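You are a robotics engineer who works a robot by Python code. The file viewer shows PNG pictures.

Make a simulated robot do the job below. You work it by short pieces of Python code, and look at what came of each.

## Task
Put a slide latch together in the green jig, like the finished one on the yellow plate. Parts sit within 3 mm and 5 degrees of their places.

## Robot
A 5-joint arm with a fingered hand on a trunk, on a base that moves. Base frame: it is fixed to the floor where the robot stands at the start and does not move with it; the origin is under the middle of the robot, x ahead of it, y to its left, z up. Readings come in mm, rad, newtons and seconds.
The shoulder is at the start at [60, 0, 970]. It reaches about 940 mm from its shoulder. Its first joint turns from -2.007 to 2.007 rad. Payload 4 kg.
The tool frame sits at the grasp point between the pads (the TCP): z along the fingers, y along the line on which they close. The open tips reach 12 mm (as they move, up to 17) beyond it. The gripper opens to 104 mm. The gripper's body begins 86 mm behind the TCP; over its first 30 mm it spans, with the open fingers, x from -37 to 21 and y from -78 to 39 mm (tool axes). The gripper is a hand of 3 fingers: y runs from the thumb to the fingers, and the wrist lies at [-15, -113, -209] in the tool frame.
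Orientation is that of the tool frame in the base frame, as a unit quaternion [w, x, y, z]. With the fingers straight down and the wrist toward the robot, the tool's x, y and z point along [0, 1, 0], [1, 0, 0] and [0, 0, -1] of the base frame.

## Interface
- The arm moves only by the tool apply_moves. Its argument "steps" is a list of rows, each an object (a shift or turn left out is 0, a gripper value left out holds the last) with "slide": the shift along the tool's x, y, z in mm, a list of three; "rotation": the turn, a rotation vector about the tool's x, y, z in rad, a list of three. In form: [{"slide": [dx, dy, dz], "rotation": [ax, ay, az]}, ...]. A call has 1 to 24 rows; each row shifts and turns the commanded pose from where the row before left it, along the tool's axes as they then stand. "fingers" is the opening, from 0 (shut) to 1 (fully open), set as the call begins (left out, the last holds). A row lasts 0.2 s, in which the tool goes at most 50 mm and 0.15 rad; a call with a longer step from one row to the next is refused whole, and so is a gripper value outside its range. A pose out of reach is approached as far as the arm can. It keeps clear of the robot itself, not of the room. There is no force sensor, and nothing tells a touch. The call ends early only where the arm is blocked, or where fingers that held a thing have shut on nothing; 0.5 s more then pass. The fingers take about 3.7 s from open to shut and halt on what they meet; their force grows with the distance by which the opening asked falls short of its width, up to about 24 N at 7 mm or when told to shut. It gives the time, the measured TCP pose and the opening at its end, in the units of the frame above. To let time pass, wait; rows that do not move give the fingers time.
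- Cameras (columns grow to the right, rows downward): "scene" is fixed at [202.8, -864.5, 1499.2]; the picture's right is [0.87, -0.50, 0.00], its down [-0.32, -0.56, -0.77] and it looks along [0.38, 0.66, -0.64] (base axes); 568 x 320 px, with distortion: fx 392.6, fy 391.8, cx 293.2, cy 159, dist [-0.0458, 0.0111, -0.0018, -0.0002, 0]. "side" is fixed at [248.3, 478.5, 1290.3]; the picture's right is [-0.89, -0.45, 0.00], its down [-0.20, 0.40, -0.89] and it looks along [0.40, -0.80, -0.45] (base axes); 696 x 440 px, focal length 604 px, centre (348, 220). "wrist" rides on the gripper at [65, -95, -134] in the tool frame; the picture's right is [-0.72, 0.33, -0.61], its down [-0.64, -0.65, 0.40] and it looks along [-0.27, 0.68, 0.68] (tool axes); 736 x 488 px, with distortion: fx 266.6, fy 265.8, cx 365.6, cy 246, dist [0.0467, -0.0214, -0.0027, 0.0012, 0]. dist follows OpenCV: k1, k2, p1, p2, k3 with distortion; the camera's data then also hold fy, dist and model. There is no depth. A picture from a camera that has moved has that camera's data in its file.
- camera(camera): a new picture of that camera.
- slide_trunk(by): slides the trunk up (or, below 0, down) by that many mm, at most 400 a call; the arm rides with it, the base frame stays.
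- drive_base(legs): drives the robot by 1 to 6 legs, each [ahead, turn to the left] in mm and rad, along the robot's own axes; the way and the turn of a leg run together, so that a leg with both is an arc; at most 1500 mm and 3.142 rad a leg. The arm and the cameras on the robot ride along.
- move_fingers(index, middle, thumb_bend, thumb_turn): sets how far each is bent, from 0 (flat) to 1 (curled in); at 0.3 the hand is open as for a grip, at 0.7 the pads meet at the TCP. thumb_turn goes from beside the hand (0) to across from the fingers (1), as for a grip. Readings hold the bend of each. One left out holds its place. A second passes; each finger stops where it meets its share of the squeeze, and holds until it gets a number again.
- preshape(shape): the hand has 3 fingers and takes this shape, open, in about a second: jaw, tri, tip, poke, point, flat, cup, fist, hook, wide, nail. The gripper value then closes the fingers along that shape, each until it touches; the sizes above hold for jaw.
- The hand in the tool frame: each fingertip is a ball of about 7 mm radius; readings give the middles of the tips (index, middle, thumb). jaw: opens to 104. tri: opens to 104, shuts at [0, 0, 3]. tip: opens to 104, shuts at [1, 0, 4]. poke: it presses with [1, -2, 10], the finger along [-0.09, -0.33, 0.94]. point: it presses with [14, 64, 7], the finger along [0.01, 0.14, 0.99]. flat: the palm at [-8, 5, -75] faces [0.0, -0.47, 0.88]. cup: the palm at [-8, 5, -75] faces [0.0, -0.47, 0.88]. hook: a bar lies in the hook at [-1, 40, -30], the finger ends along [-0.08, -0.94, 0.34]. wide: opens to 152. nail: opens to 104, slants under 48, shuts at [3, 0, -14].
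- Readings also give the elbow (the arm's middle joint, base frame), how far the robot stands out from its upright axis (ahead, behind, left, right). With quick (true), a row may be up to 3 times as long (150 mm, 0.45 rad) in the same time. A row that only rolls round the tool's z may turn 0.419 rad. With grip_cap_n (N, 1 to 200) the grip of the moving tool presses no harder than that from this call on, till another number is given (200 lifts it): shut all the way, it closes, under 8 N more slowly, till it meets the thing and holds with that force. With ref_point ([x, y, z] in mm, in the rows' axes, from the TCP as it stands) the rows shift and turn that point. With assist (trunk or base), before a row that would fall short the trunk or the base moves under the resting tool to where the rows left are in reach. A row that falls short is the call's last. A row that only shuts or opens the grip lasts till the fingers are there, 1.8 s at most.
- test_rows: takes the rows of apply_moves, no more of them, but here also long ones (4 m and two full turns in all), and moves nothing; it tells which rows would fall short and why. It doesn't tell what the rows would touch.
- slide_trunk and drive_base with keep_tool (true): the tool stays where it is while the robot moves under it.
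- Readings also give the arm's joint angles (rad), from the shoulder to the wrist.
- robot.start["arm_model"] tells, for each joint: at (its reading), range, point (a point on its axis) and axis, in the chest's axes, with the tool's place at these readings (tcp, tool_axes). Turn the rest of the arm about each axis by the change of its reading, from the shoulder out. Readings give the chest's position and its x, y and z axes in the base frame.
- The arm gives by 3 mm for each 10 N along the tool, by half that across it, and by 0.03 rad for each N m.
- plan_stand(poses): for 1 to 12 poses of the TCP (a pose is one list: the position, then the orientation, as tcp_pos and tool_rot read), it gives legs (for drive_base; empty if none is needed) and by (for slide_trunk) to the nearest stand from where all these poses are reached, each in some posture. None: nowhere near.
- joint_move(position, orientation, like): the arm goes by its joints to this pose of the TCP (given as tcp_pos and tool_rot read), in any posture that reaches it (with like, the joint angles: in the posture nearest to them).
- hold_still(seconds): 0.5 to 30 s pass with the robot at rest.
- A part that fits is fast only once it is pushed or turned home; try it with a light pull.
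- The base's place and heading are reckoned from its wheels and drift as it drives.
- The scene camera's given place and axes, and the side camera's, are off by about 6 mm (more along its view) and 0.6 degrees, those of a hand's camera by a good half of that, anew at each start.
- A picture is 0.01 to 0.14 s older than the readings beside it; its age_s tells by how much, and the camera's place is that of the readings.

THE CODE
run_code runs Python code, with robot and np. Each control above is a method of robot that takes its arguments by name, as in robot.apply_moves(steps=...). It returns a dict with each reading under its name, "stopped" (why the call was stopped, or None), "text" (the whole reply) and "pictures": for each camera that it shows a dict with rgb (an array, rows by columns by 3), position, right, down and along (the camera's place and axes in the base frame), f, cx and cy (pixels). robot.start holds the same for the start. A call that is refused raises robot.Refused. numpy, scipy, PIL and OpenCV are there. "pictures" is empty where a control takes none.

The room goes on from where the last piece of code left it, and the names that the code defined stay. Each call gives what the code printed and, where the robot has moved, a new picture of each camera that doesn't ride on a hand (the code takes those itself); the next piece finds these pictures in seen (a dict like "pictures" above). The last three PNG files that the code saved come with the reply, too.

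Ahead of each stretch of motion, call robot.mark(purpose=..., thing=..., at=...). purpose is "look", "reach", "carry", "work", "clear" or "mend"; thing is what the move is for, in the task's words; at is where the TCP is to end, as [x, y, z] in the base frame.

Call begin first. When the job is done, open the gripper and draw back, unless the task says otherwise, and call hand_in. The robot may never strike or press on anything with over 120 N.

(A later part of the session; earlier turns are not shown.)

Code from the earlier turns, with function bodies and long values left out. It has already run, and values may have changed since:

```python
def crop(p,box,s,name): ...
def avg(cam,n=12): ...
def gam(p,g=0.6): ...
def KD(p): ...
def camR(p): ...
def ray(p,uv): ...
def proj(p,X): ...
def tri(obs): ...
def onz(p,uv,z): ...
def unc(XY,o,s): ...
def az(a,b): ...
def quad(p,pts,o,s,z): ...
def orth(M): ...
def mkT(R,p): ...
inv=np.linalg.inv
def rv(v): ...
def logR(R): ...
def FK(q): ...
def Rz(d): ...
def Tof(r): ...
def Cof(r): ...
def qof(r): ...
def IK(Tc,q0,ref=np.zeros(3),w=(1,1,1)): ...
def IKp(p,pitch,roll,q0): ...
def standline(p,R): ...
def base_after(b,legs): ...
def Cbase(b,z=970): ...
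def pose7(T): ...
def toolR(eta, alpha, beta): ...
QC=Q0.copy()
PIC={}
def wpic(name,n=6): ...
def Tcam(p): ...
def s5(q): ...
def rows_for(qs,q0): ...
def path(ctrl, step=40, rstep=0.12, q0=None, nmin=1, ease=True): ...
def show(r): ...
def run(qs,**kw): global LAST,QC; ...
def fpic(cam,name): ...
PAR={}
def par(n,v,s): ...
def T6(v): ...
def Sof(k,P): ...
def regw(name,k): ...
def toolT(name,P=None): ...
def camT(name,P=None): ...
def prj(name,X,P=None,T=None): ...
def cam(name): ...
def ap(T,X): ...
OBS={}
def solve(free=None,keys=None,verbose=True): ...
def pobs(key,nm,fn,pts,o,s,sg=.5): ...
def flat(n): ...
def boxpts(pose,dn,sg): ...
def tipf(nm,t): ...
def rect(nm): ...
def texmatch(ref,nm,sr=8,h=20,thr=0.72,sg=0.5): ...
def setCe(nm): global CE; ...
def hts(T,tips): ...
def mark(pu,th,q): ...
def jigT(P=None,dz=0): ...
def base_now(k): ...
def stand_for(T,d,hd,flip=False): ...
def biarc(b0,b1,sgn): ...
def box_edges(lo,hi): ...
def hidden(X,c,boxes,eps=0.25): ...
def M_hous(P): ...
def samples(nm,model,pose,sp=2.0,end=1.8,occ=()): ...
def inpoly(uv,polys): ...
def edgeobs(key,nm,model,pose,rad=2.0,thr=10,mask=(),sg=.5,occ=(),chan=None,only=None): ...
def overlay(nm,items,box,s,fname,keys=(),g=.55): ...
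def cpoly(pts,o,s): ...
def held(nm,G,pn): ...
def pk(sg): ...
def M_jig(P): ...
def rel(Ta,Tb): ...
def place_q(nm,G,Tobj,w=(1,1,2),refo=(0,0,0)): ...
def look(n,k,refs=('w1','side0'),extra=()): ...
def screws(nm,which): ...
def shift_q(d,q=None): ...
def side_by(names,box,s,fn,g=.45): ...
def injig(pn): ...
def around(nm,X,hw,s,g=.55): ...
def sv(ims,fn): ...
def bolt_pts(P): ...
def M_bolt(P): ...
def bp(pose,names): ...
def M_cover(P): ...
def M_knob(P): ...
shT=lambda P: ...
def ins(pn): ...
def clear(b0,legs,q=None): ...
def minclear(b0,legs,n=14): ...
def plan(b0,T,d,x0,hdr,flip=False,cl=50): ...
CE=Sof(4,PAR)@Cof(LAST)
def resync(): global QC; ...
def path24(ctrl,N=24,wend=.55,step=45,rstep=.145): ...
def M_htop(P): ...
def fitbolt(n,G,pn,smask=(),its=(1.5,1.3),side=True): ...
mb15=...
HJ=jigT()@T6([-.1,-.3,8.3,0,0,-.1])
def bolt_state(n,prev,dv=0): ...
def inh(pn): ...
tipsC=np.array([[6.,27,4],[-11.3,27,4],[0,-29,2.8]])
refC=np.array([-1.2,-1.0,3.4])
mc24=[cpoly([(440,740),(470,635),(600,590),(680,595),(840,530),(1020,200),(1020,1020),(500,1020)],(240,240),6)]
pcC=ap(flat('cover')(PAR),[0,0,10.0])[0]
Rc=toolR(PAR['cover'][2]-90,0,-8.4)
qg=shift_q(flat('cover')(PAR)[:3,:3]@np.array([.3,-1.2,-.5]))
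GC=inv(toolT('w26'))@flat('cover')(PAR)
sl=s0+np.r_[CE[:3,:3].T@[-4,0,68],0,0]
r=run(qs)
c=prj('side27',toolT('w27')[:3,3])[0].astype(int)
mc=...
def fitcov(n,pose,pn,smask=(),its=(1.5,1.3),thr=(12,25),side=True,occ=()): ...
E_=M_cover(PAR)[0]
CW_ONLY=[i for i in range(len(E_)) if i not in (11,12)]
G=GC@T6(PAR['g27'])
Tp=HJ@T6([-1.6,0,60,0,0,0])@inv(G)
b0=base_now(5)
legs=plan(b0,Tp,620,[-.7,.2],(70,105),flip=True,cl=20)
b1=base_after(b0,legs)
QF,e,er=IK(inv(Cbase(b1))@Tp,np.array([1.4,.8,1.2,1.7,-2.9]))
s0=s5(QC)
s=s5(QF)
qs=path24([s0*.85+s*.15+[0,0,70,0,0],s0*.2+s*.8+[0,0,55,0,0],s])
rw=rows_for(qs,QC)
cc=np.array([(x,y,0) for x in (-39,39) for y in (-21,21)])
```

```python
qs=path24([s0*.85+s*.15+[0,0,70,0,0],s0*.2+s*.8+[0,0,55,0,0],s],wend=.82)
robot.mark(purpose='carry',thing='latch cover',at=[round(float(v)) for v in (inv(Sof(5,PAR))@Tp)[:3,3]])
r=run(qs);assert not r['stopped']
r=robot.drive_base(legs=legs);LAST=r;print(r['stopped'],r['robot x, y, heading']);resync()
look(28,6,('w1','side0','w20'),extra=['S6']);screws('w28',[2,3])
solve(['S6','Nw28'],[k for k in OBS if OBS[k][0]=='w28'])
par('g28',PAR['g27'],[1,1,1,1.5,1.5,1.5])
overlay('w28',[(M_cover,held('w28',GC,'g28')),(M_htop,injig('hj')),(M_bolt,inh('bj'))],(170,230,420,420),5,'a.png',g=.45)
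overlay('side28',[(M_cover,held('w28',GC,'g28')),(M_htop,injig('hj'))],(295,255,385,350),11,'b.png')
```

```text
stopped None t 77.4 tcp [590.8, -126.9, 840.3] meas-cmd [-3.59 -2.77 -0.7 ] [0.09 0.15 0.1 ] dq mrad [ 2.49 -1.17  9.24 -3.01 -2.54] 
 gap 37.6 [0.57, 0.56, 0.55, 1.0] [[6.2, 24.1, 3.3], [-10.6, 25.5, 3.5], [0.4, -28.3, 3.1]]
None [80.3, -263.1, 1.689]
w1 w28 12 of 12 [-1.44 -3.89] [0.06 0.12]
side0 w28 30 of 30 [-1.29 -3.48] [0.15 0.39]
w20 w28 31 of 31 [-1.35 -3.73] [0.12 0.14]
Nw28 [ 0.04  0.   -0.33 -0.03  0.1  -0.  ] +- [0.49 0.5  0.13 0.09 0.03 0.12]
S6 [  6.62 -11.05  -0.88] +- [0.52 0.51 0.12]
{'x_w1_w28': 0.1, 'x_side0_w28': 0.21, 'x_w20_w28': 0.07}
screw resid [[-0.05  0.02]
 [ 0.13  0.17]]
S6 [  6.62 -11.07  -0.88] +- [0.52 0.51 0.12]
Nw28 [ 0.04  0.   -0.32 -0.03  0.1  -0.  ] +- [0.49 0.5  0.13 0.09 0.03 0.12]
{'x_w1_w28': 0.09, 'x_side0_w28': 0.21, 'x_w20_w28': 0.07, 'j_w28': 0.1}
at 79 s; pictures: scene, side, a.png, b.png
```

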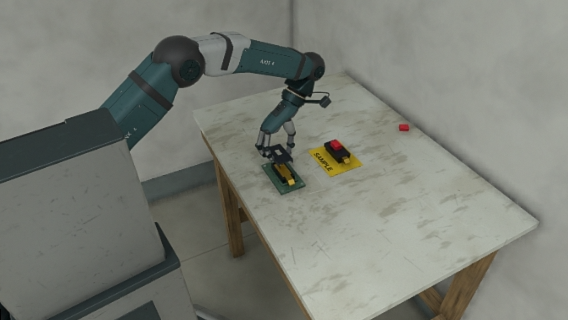

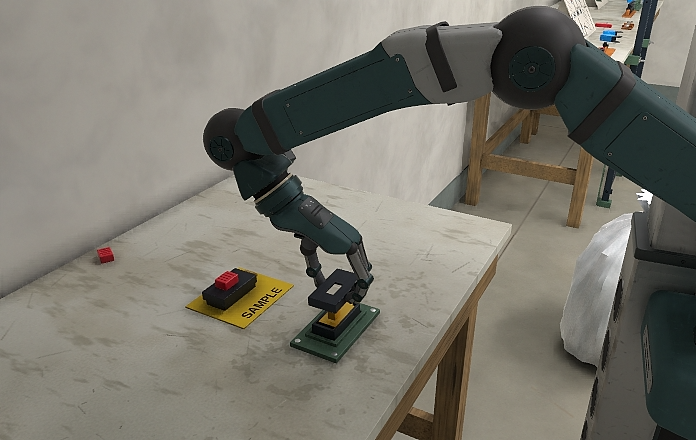

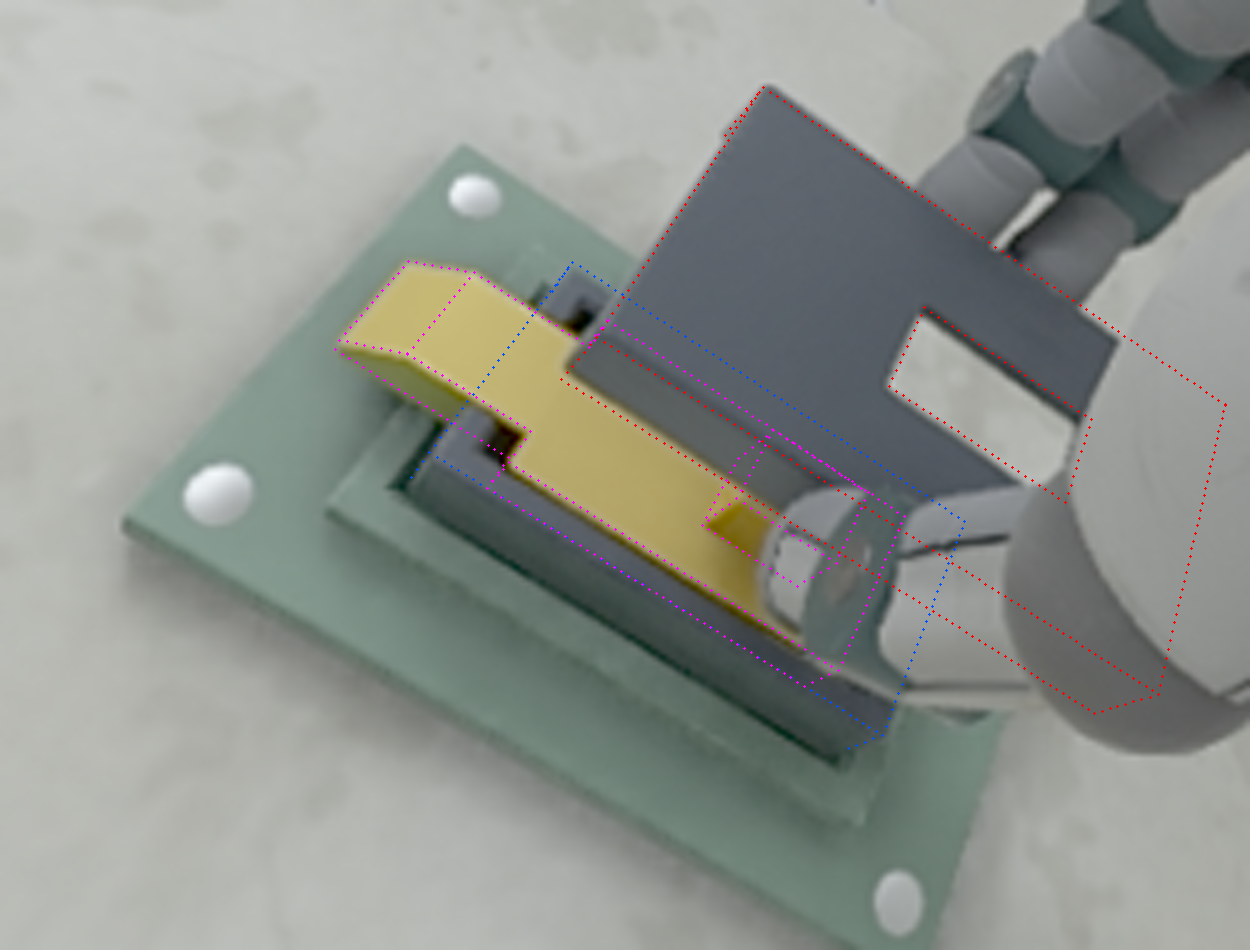

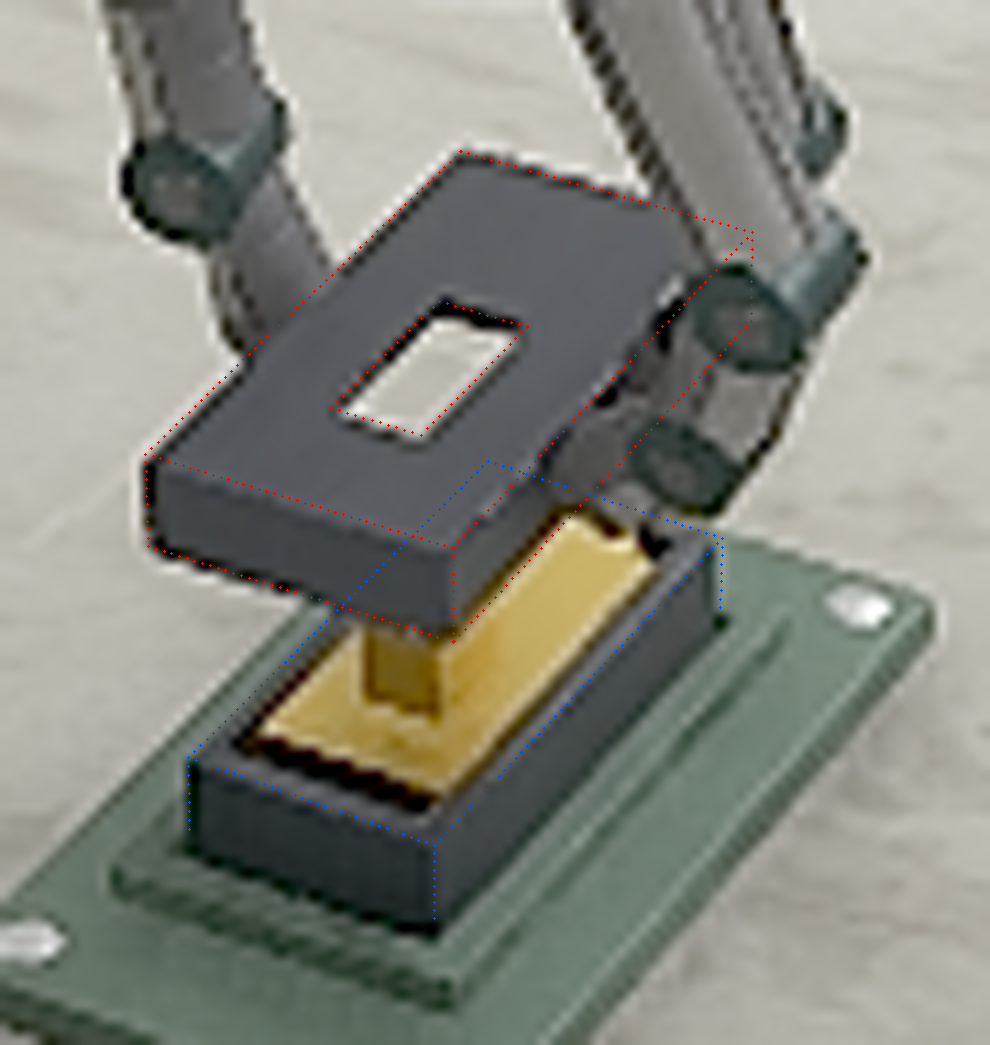

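```python
def smask_c(n):
    c=prj('side0',toolT('w%d'%n)[:3,3])[0]-prj('side0',toolT('w28')[:3,3])[0];o=(295+c[0],255+c[1])
    return [cpoly([(630,180),(800,180),(800,520),(580,515),(520,470),(665,290)],o,11),cpoly([(225,365),(250,385),(360,275),(320,230)],o,11)]
screws('w28',[0,2,3]);solve(['S6','Nw28'],[k for k in OBS if OBS[k][0]=='w28'],verbose=False)
fitcov(28,held('w28',GC,'g28'),'g28',smask_c(28),its=(2.5,1.5,1.3),thr=(10,14))
par('hj2',PAR['hj']*[1,1,1,0,0,1],[1,1,.3,.2,.2,1]);oc=[(M_cover,held('w28',GC,'g28')),(M_bolt,inh('bj'))]
for it in range(2):
    edgeobs('e_h28','w28',M_htop,injig('hj2'),thr=6,rad=1.3,occ=oc,mask=mc);edgeobs('e_hs24','side24',M_htop,injig('hj2'),thr=15,rad=1.2,occ=oc[1:]);edgeobs('e_h23','w23',M_htop,injig('hj2'),thr=6,rad=1.3,occ=oc[1:],mask=mb15)
    solve(['hj2'],['e_h28','e_hs24','e_h23'],verbose=it==1)
print(rel(injig('hj2')(PAR),held('w28',GC,'g28')(PAR)))
overlay('w28',[(M_cover,held('w28',GC,'g28')),(M_htop,injig('hj2'))],(230,235,410,400),6,'a.png',['e_c28','e_h28'],g=.45)
overlay('side28',[(M_cover,held('w28',GC,'g28')),(M_htop,injig('hj2'))],(295,255,385,350),11,'b.png',['e_cs28'])
HJ2=injig('hj2')(PAR);G=GC@T6(PAR['g28']);qg=place_q('w28',G,HJ2@T6([-2.3,0,25.5,0,0,0]),w=(1,1,5))
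```

```text
screw resid [[ 0.08  0.19]
 [-0.06  0.01]
 [ 0.12  0.15]]
g28 [ 0.87  1.24 -0.16 -0.2  -1.18 -0.71] +- [0.07 0.08 0.09 0.28 0.16 0.12]
{'e_c28': 0.26, 'e_cs28': 0.25}
hj2 [-0.24  0.04  8.29  0.31  0.15 -0.16] +- [0.1  0.1  0.1  0.16 0.15 0.17]
{'e_h28': 0.28, 'e_hs24': 0.61, 'e_h23': 0.28}
[-7.62 -4.66 57.93 -1.23 -1.9   0.17]
ik 0.001 [-0.07  1.1   0.04] [ 1.52  0.9   1.18  1.71 -2.91]
at 79 s; pictures: a.png, b.png
```

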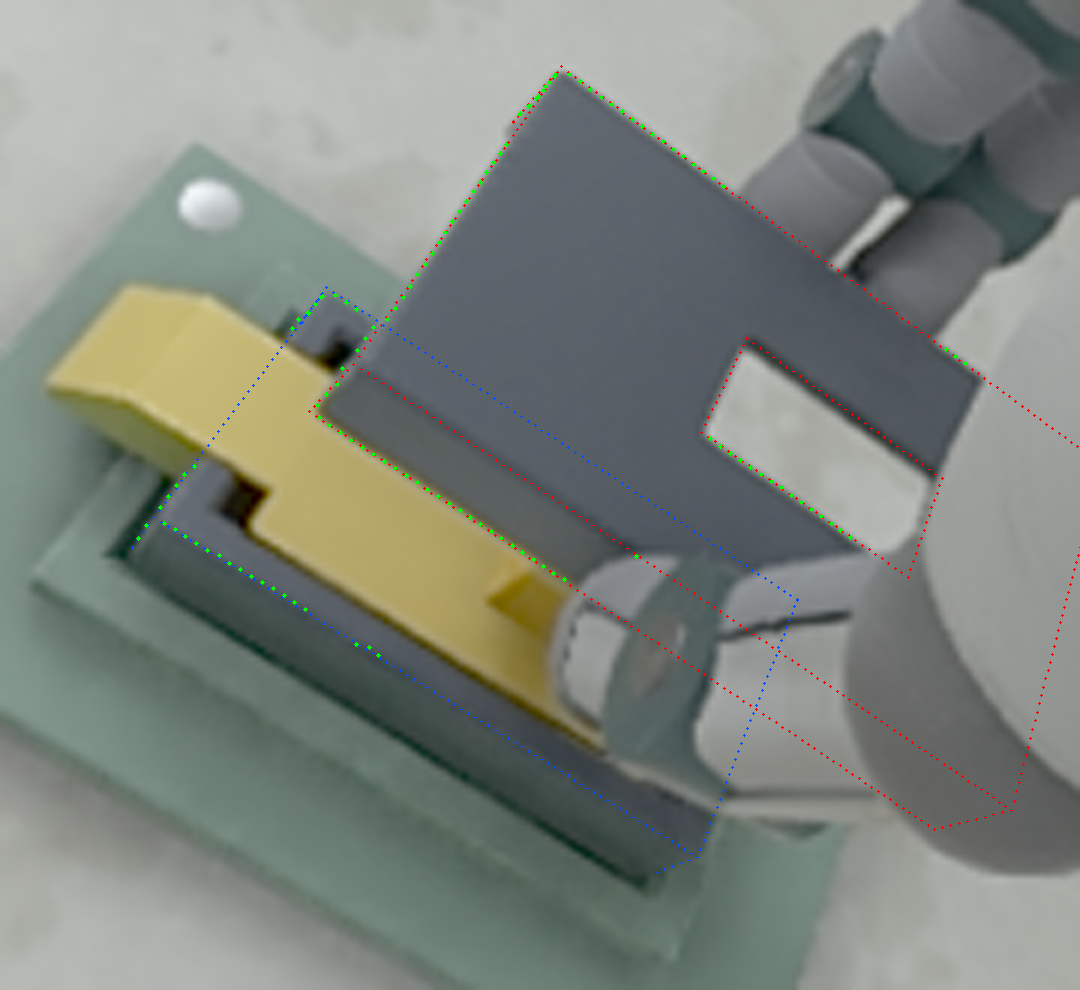

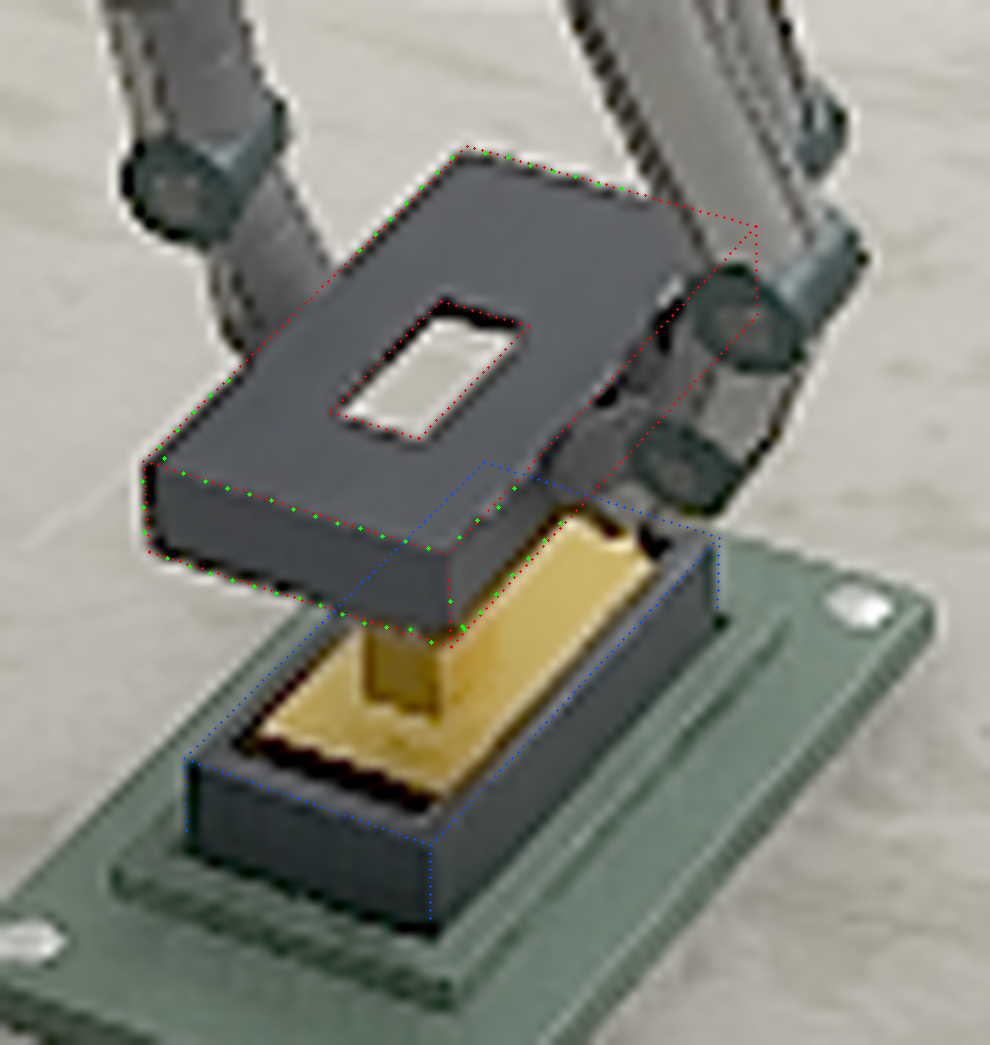

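```python
HJ2=jigT()@T6([-.2,0,8.3,0,0,-.15]);H2i=inv(HJ2)
qg=place_q('w28',G,HJ2@T6([-2.2,0,25.5,0,0,0]),w=(1,1,5))
s=s5(qg);mark('carry','latch cover',qg);r=run(path([s+[0,0,18,0,0],s],step=11))
def cov_state(n,prev,refs):
    look(n,6,refs);nm='w%d'%n
    try: screws(nm,[0,2,3])
    except Exception as ex: screws(nm,[3])
    solve(['N'+nm],[k for k in OBS if OBS[k][0]==nm],verbose=False)
    pn='g%d'%n;par(pn,PAR[prev],[.5,.5,.5,.5,.5,.5]);print('rigid',rel(HJ2,held(nm,GC,prev)(PAR)))
    fitcov(n,held(nm,GC,pn),pn,smask_c(n),thr=(9,14),occ=[(M_bolt,inh('bj'))])
    T=held(nm,GC,pn)(PAR);print('fit',rel(HJ2,T),'slot',ap(H2i@T,[-6.8,0,10]))
    overlay(nm,[(M_cover,held(nm,GC,pn)),(M_htop,injig('hj2'))],(245,235,405,385),7,'a.png',g=.45)
    overlay('side%d'%n,[(M_cover,held(nm,GC,pn)),(M_htop,injig('hj2'))],(300,275,375,350),14,'b.png',g=.45);return T
Tc_=cov_state(29,'g28',('w28','w20','side0'))
```

```text
ik 0.001 [-0.06  1.    0.03] [ 1.52  0.9   1.17  1.72 -2.91]
stopped None t 80.7 tcp [568.2, -138.1, 806.5] meas-cmd [ 0.27  1.33 -0.97] [-0.03  0.1  -0.07] dq mrad [-1.51  0.27 -1.56  1.11  2.74] 
 gap 37.7 [0.57, 0.57, 0.55, 1.0] [[6.2, 24.1, 3.3], [-10.6, 25.5, 3.5], [1.2, -28.3, 2.6]]
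w28 w29 36 of 36 [1.28 0.62] [0.39 0.63]
w20 w29 27 of 27 [1.15 0.24] [0.37 0.66]
side0 w29 31 of 31 [1.32 0.71] [0.33 0.66]
Nw29 [ 0.24  0.42 -0.99 -0.01  0.05  0.04] +- [0.07 0.08 0.1  0.08 0.03 0.02]
{'x_w28_w29': 0.06, 'x_w20_w29': 0.08, 'x_side0_w29': 0.23}
screw resid [[ 0.11  0.06]
 [-0.01 -0.05]
 [ 0.1   0.23]]
rigid [-2.39  0.29 25.41  0.13 -1.07 -0.07]
g29 [ 0.87  1.25 -0.21 -0.01 -1.18 -0.65] +- [0.07 0.08 0.09 0.24 0.16 0.12]
{'e_c29': 0.36, 'e_cs29': 0.23}
fit [-2.38  0.31 25.36  0.31 -1.07 -0.01] slot [[-9.37  0.25 35.23]]
at 81 s; pictures: scene, side, a.png, b.png
```

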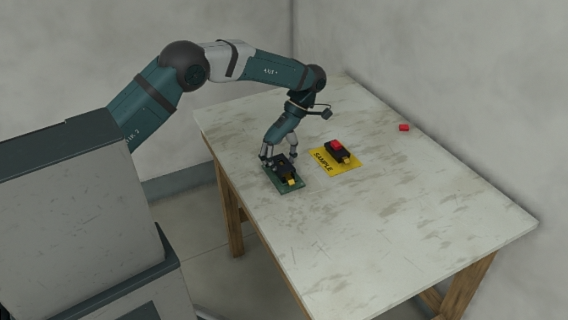

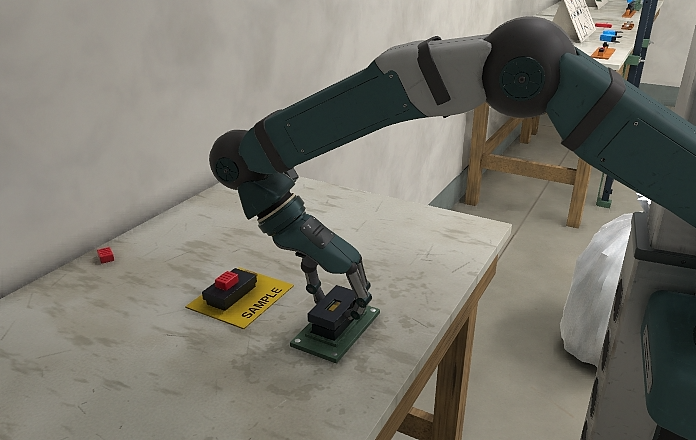

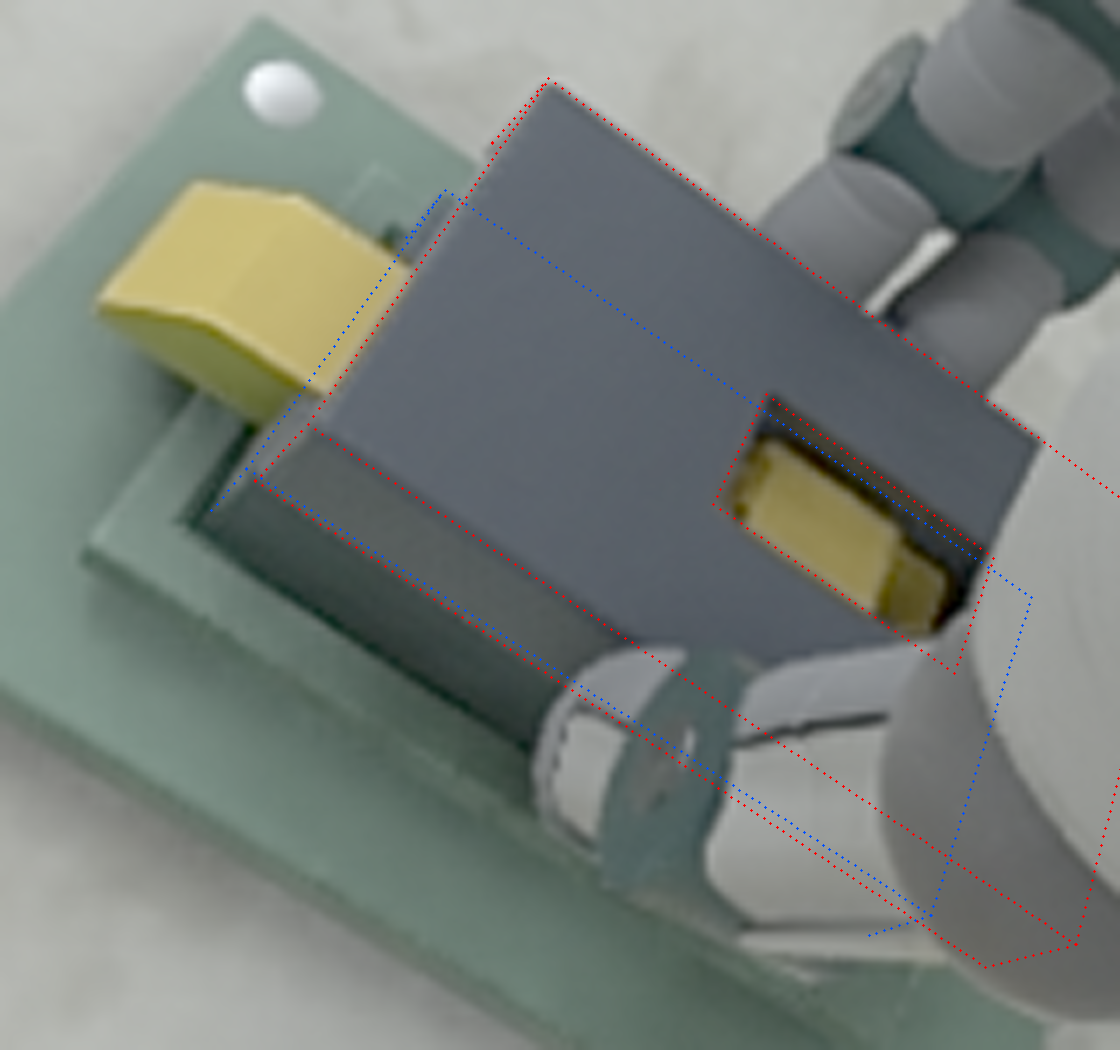

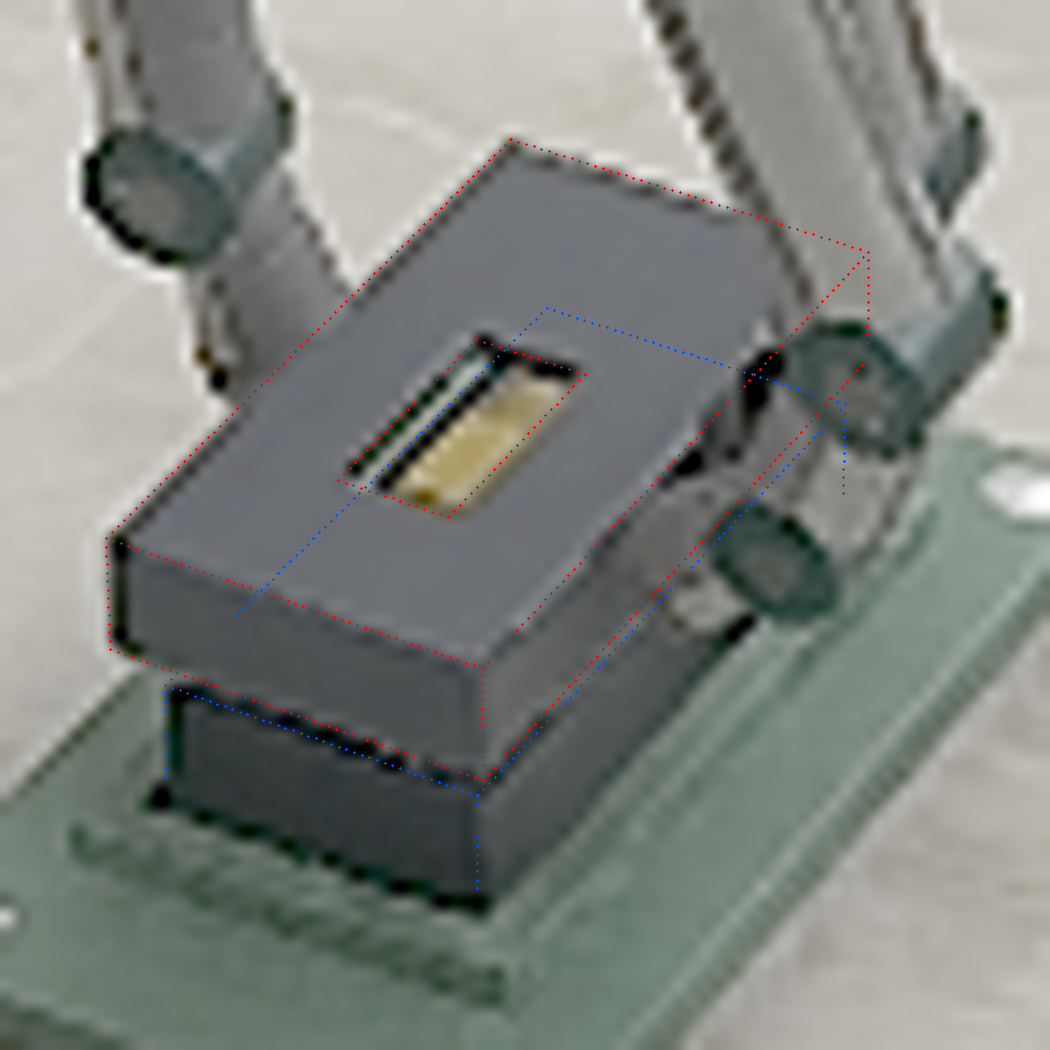

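```python
setCe('w29');qg=shift_q(HJ2[:3,:3]@np.array([.3,-.3,-9.0]))
mark('carry','latch cover',qg);r=run(path([s5(qg)],step=2.5))
Tc_=cov_state(30,'g29',('w28','w29'))
```

```text
stopped None t 82.2 tcp [568.0, -140.7, 798.9] meas-cmd [ 0.35 -1.    0.43] [-0.03  0.1  -0.04] dq mrad [ 0.06  1.56 -1.94  3.2   0.74] 
 gap 36.6 [0.57, 0.56, 0.55, 1.0] [[6.2, 24.1, 3.3], [-10.6, 25.5, 3.5], [0.4, -28.0, 3.0]]
w28 w30 36 of 36 [ 0.6  -0.68] [0.21 0.26]
w29 w30 38 of 38 [ 0.59 -0.69] [0.21 0.26]
Nw30 [-0.8   0.21 -0.5  -0.02  0.02  0.04] +- [0.07 0.07 0.11 0.08 0.03 0.02]
{'x_w28_w30': 0.06, 'x_w29_w30': 0.05}
screw resid [[ 0.07  0.15]
 [-0.09  0.  ]
 [ 0.04  0.2 ]]
rigid [-1.53 -0.16 17.09  0.29 -1.03 -0.04]
g30 [ 0.72  1.19 -0.19 -0.04 -1.05  0.  ] +- [0.07 0.09 0.1  0.3  0.17 0.14]
{'e_c30': 0.29, 'e_cs30': 0.14}
fit [-1.68 -0.23 17.1   0.26 -0.9   0.61] slot [[-8.63 -0.34 26.99]]
at 82 s; pictures: scene, side, a.png, b.png
```

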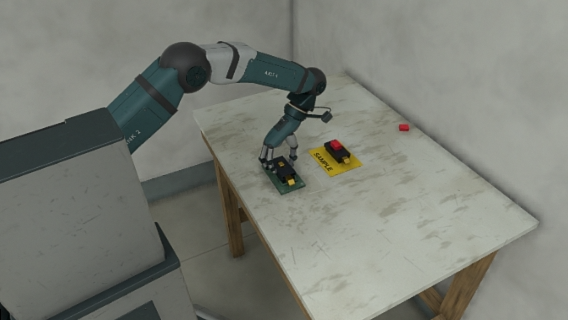

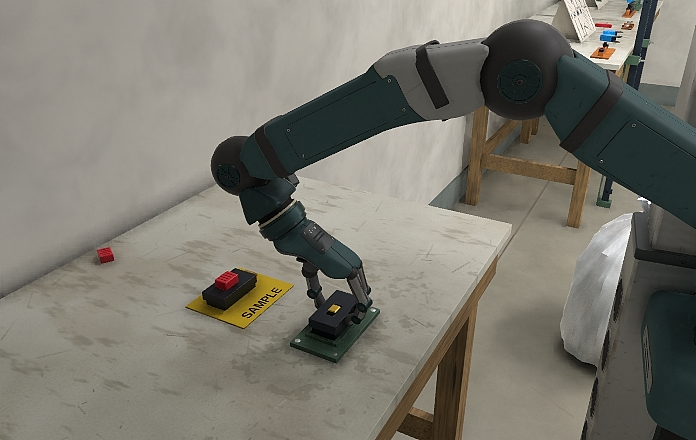

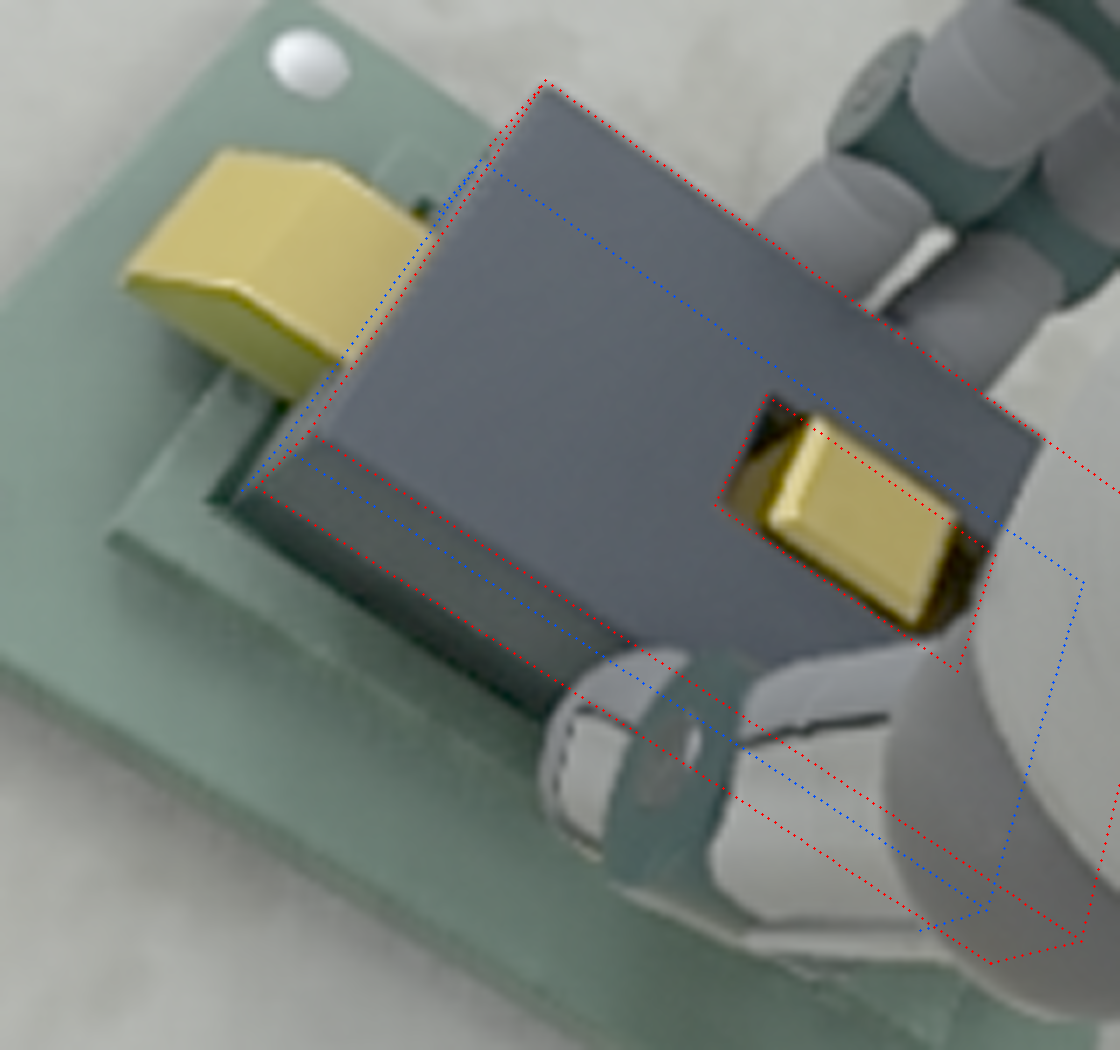

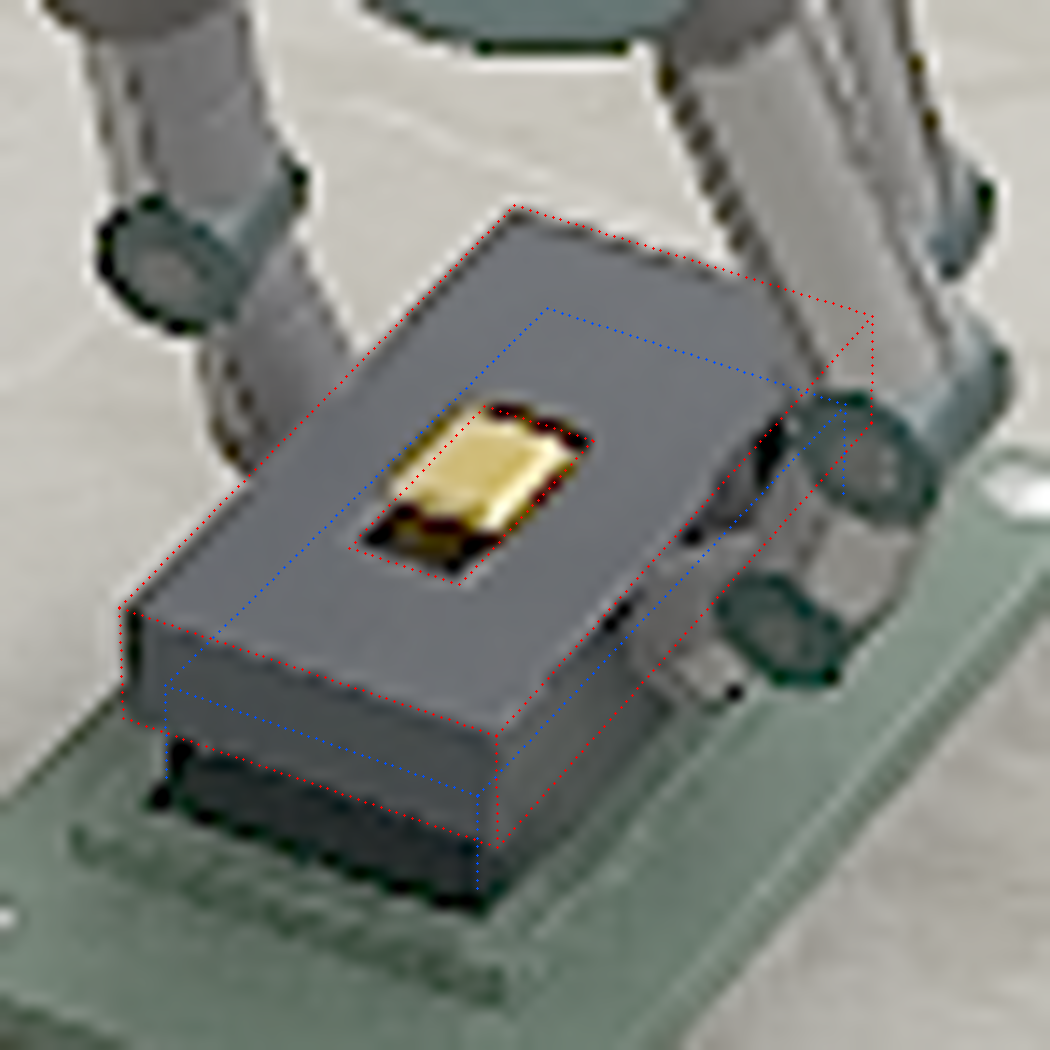

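```python
setCe('w30');qg=shift_q(HJ2[:3,:3]@np.array([0,0,-8.0]))
mark('work','latch cover',qg);r=run(path([s5(qg)],step=2.0),grip_cap_n=20)
Tc_=cov_state(31,'g30',('w30','w29'))
```

```text
stopped None t 83.6 tcp [567.1, -140.7, 793.4] meas-cmd [-0.41 -1.02  2.83] [-0.12  0.02 -0.12] dq mrad [ 0.08 -2.23 -2.15  6.2   2.74] 
 gap 34.1 [0.57, 0.57, 0.55, 1.0] [[7.0, 24.9, 3.5], [-11.2, 24.7, 3.4], [0.6, -28.1, 2.7]]
w30 w31 36 of 36 [-0.01 -0.87] [0.12 0.19]
w29 w31 35 of 35 [-0.03 -0.87] [0.11 0.17]
Nw31 [-0.77 -0.03 -0.35 -0.   -0.06 -0.02] +- [0.07 0.07 0.12 0.08 0.03 0.02]
{'x_w30_w31': 0.04, 'x_w29_w31': 0.04}
screw resid [[ 0.03  0.31]
 [ 0.03 -0.05]
 [ 0.05  0.14]]
rigid [-1.23 -0.13 11.01  0.28 -0.91  0.54]
g31 [ 0.64  1.18 -0.33  0.29 -0.05 -0.04] +- [0.08 0.09 0.11 0.24 0.17 0.16]
{'e_c31': 0.45, 'e_cs31': 0.24}
fit [-1.31 -0.14 10.88  0.6   0.09  0.51] slot [[-8.1  -0.3  20.89]]
at 84 s; pictures: scene, side, a.png, b.png
```

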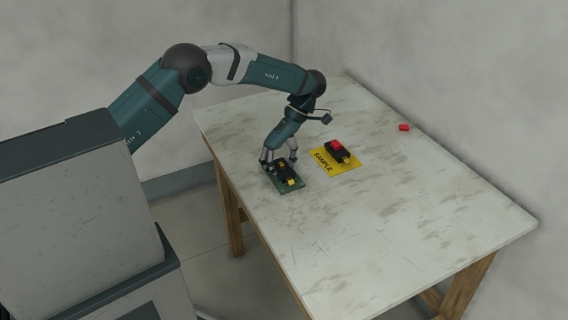

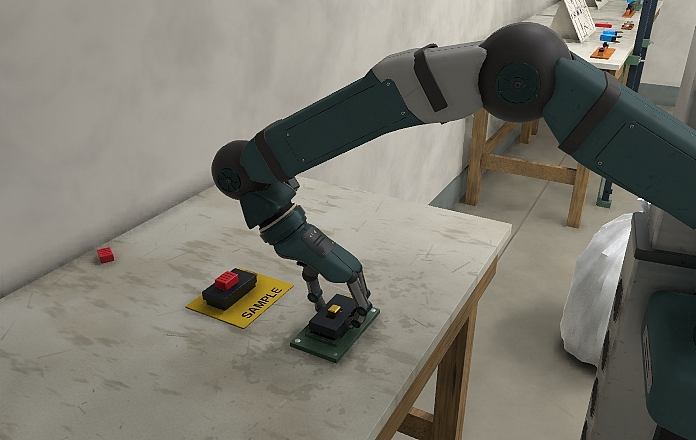

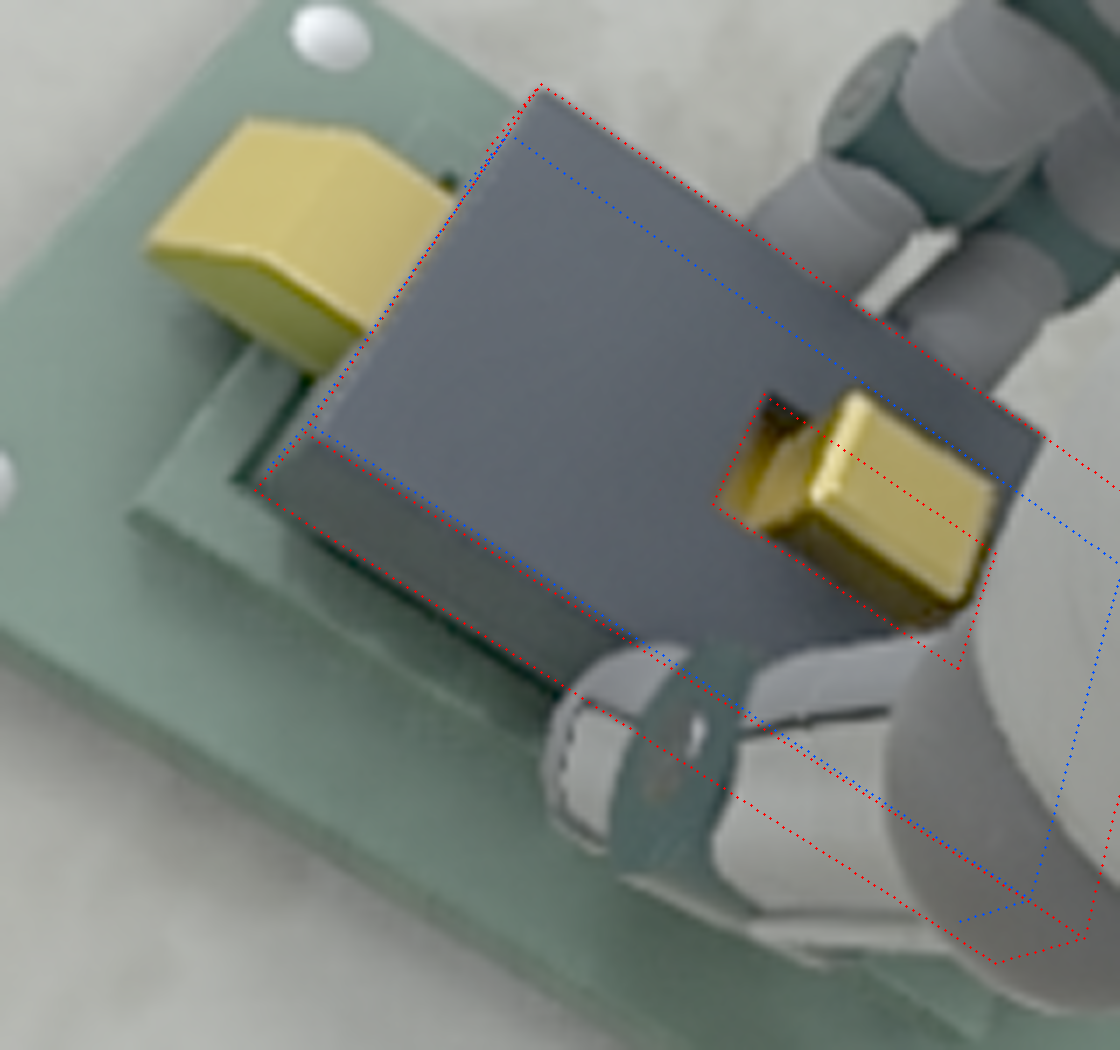

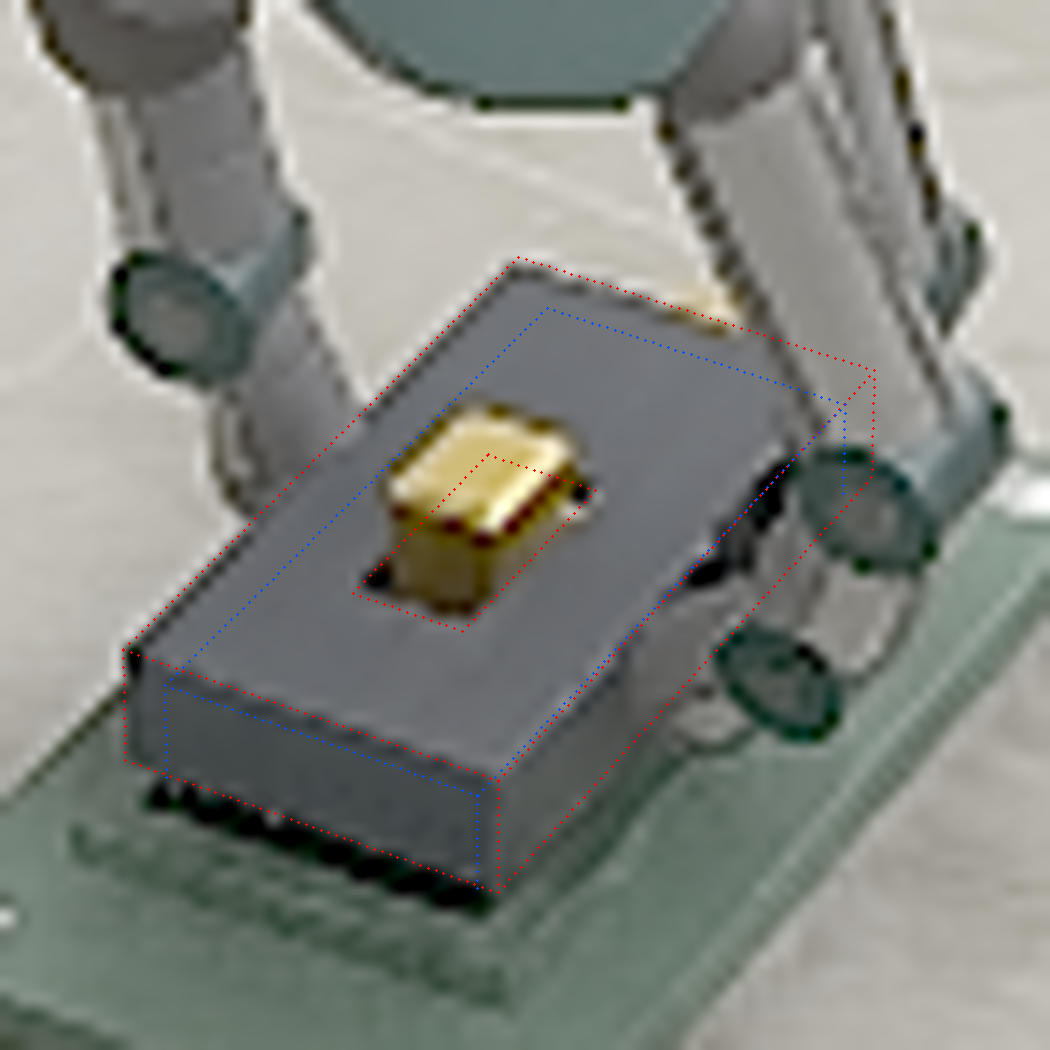

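```python
setCe('w31');qg=shift_q([0,0,-5.5])
mark('work','latch cover',qg);r=run(path([s5(qg)],step=1.5),grip_cap_n=24)
Tc_=cov_state(32,'g31',('w30','w31'))
```

```text
stopped None t 85.0 tcp [567.5, -139.3, 790.6] meas-cmd [1.59 1.28 5.04] [-0.06  0.16 -0.03] dq mrad [-1.9  -3.52 -8.3  12.65  2.74] 
 gap 34.3 [0.57, 0.57, 0.55, 1.0] [[5.0, 23.8, 3.5], [-10.7, 24.1, 2.7], [0.3, -27.9, 3.5]]
w30 w32 32 of 32 [0.34 0.44] [0.14 0.12]
w31 w32 32 of 32 [0.34 0.45] [0.14 0.1 ]
Nw32 [ 0.36  0.06 -0.12  0.01  0.03  0.05] +- [0.07 0.08 0.13 0.08 0.04 0.02]
{'x_w30_w32': 0.05, 'x_w31_w32': 0.04}
screw resid [[ 0.11  0.27]
 [-0.04  0.02]
 [ 0.08  0.13]]
rigid [-1.58 -0.36  8.41  0.64  0.13  0.58]
g32 [ 0.65  1.26  0.89 -0.32 -0.27 -0.84] +- [0.08 0.09 0.1  0.28 0.17 0.16]
{'e_c32': 0.47, 'e_cs32': 0.15}
fit [-1.57 -0.29  9.63  0.04 -0.08 -0.22] slot [[-8.38 -0.27 19.62]]
at 85 s; pictures: scene, side, a.png, b.png
```

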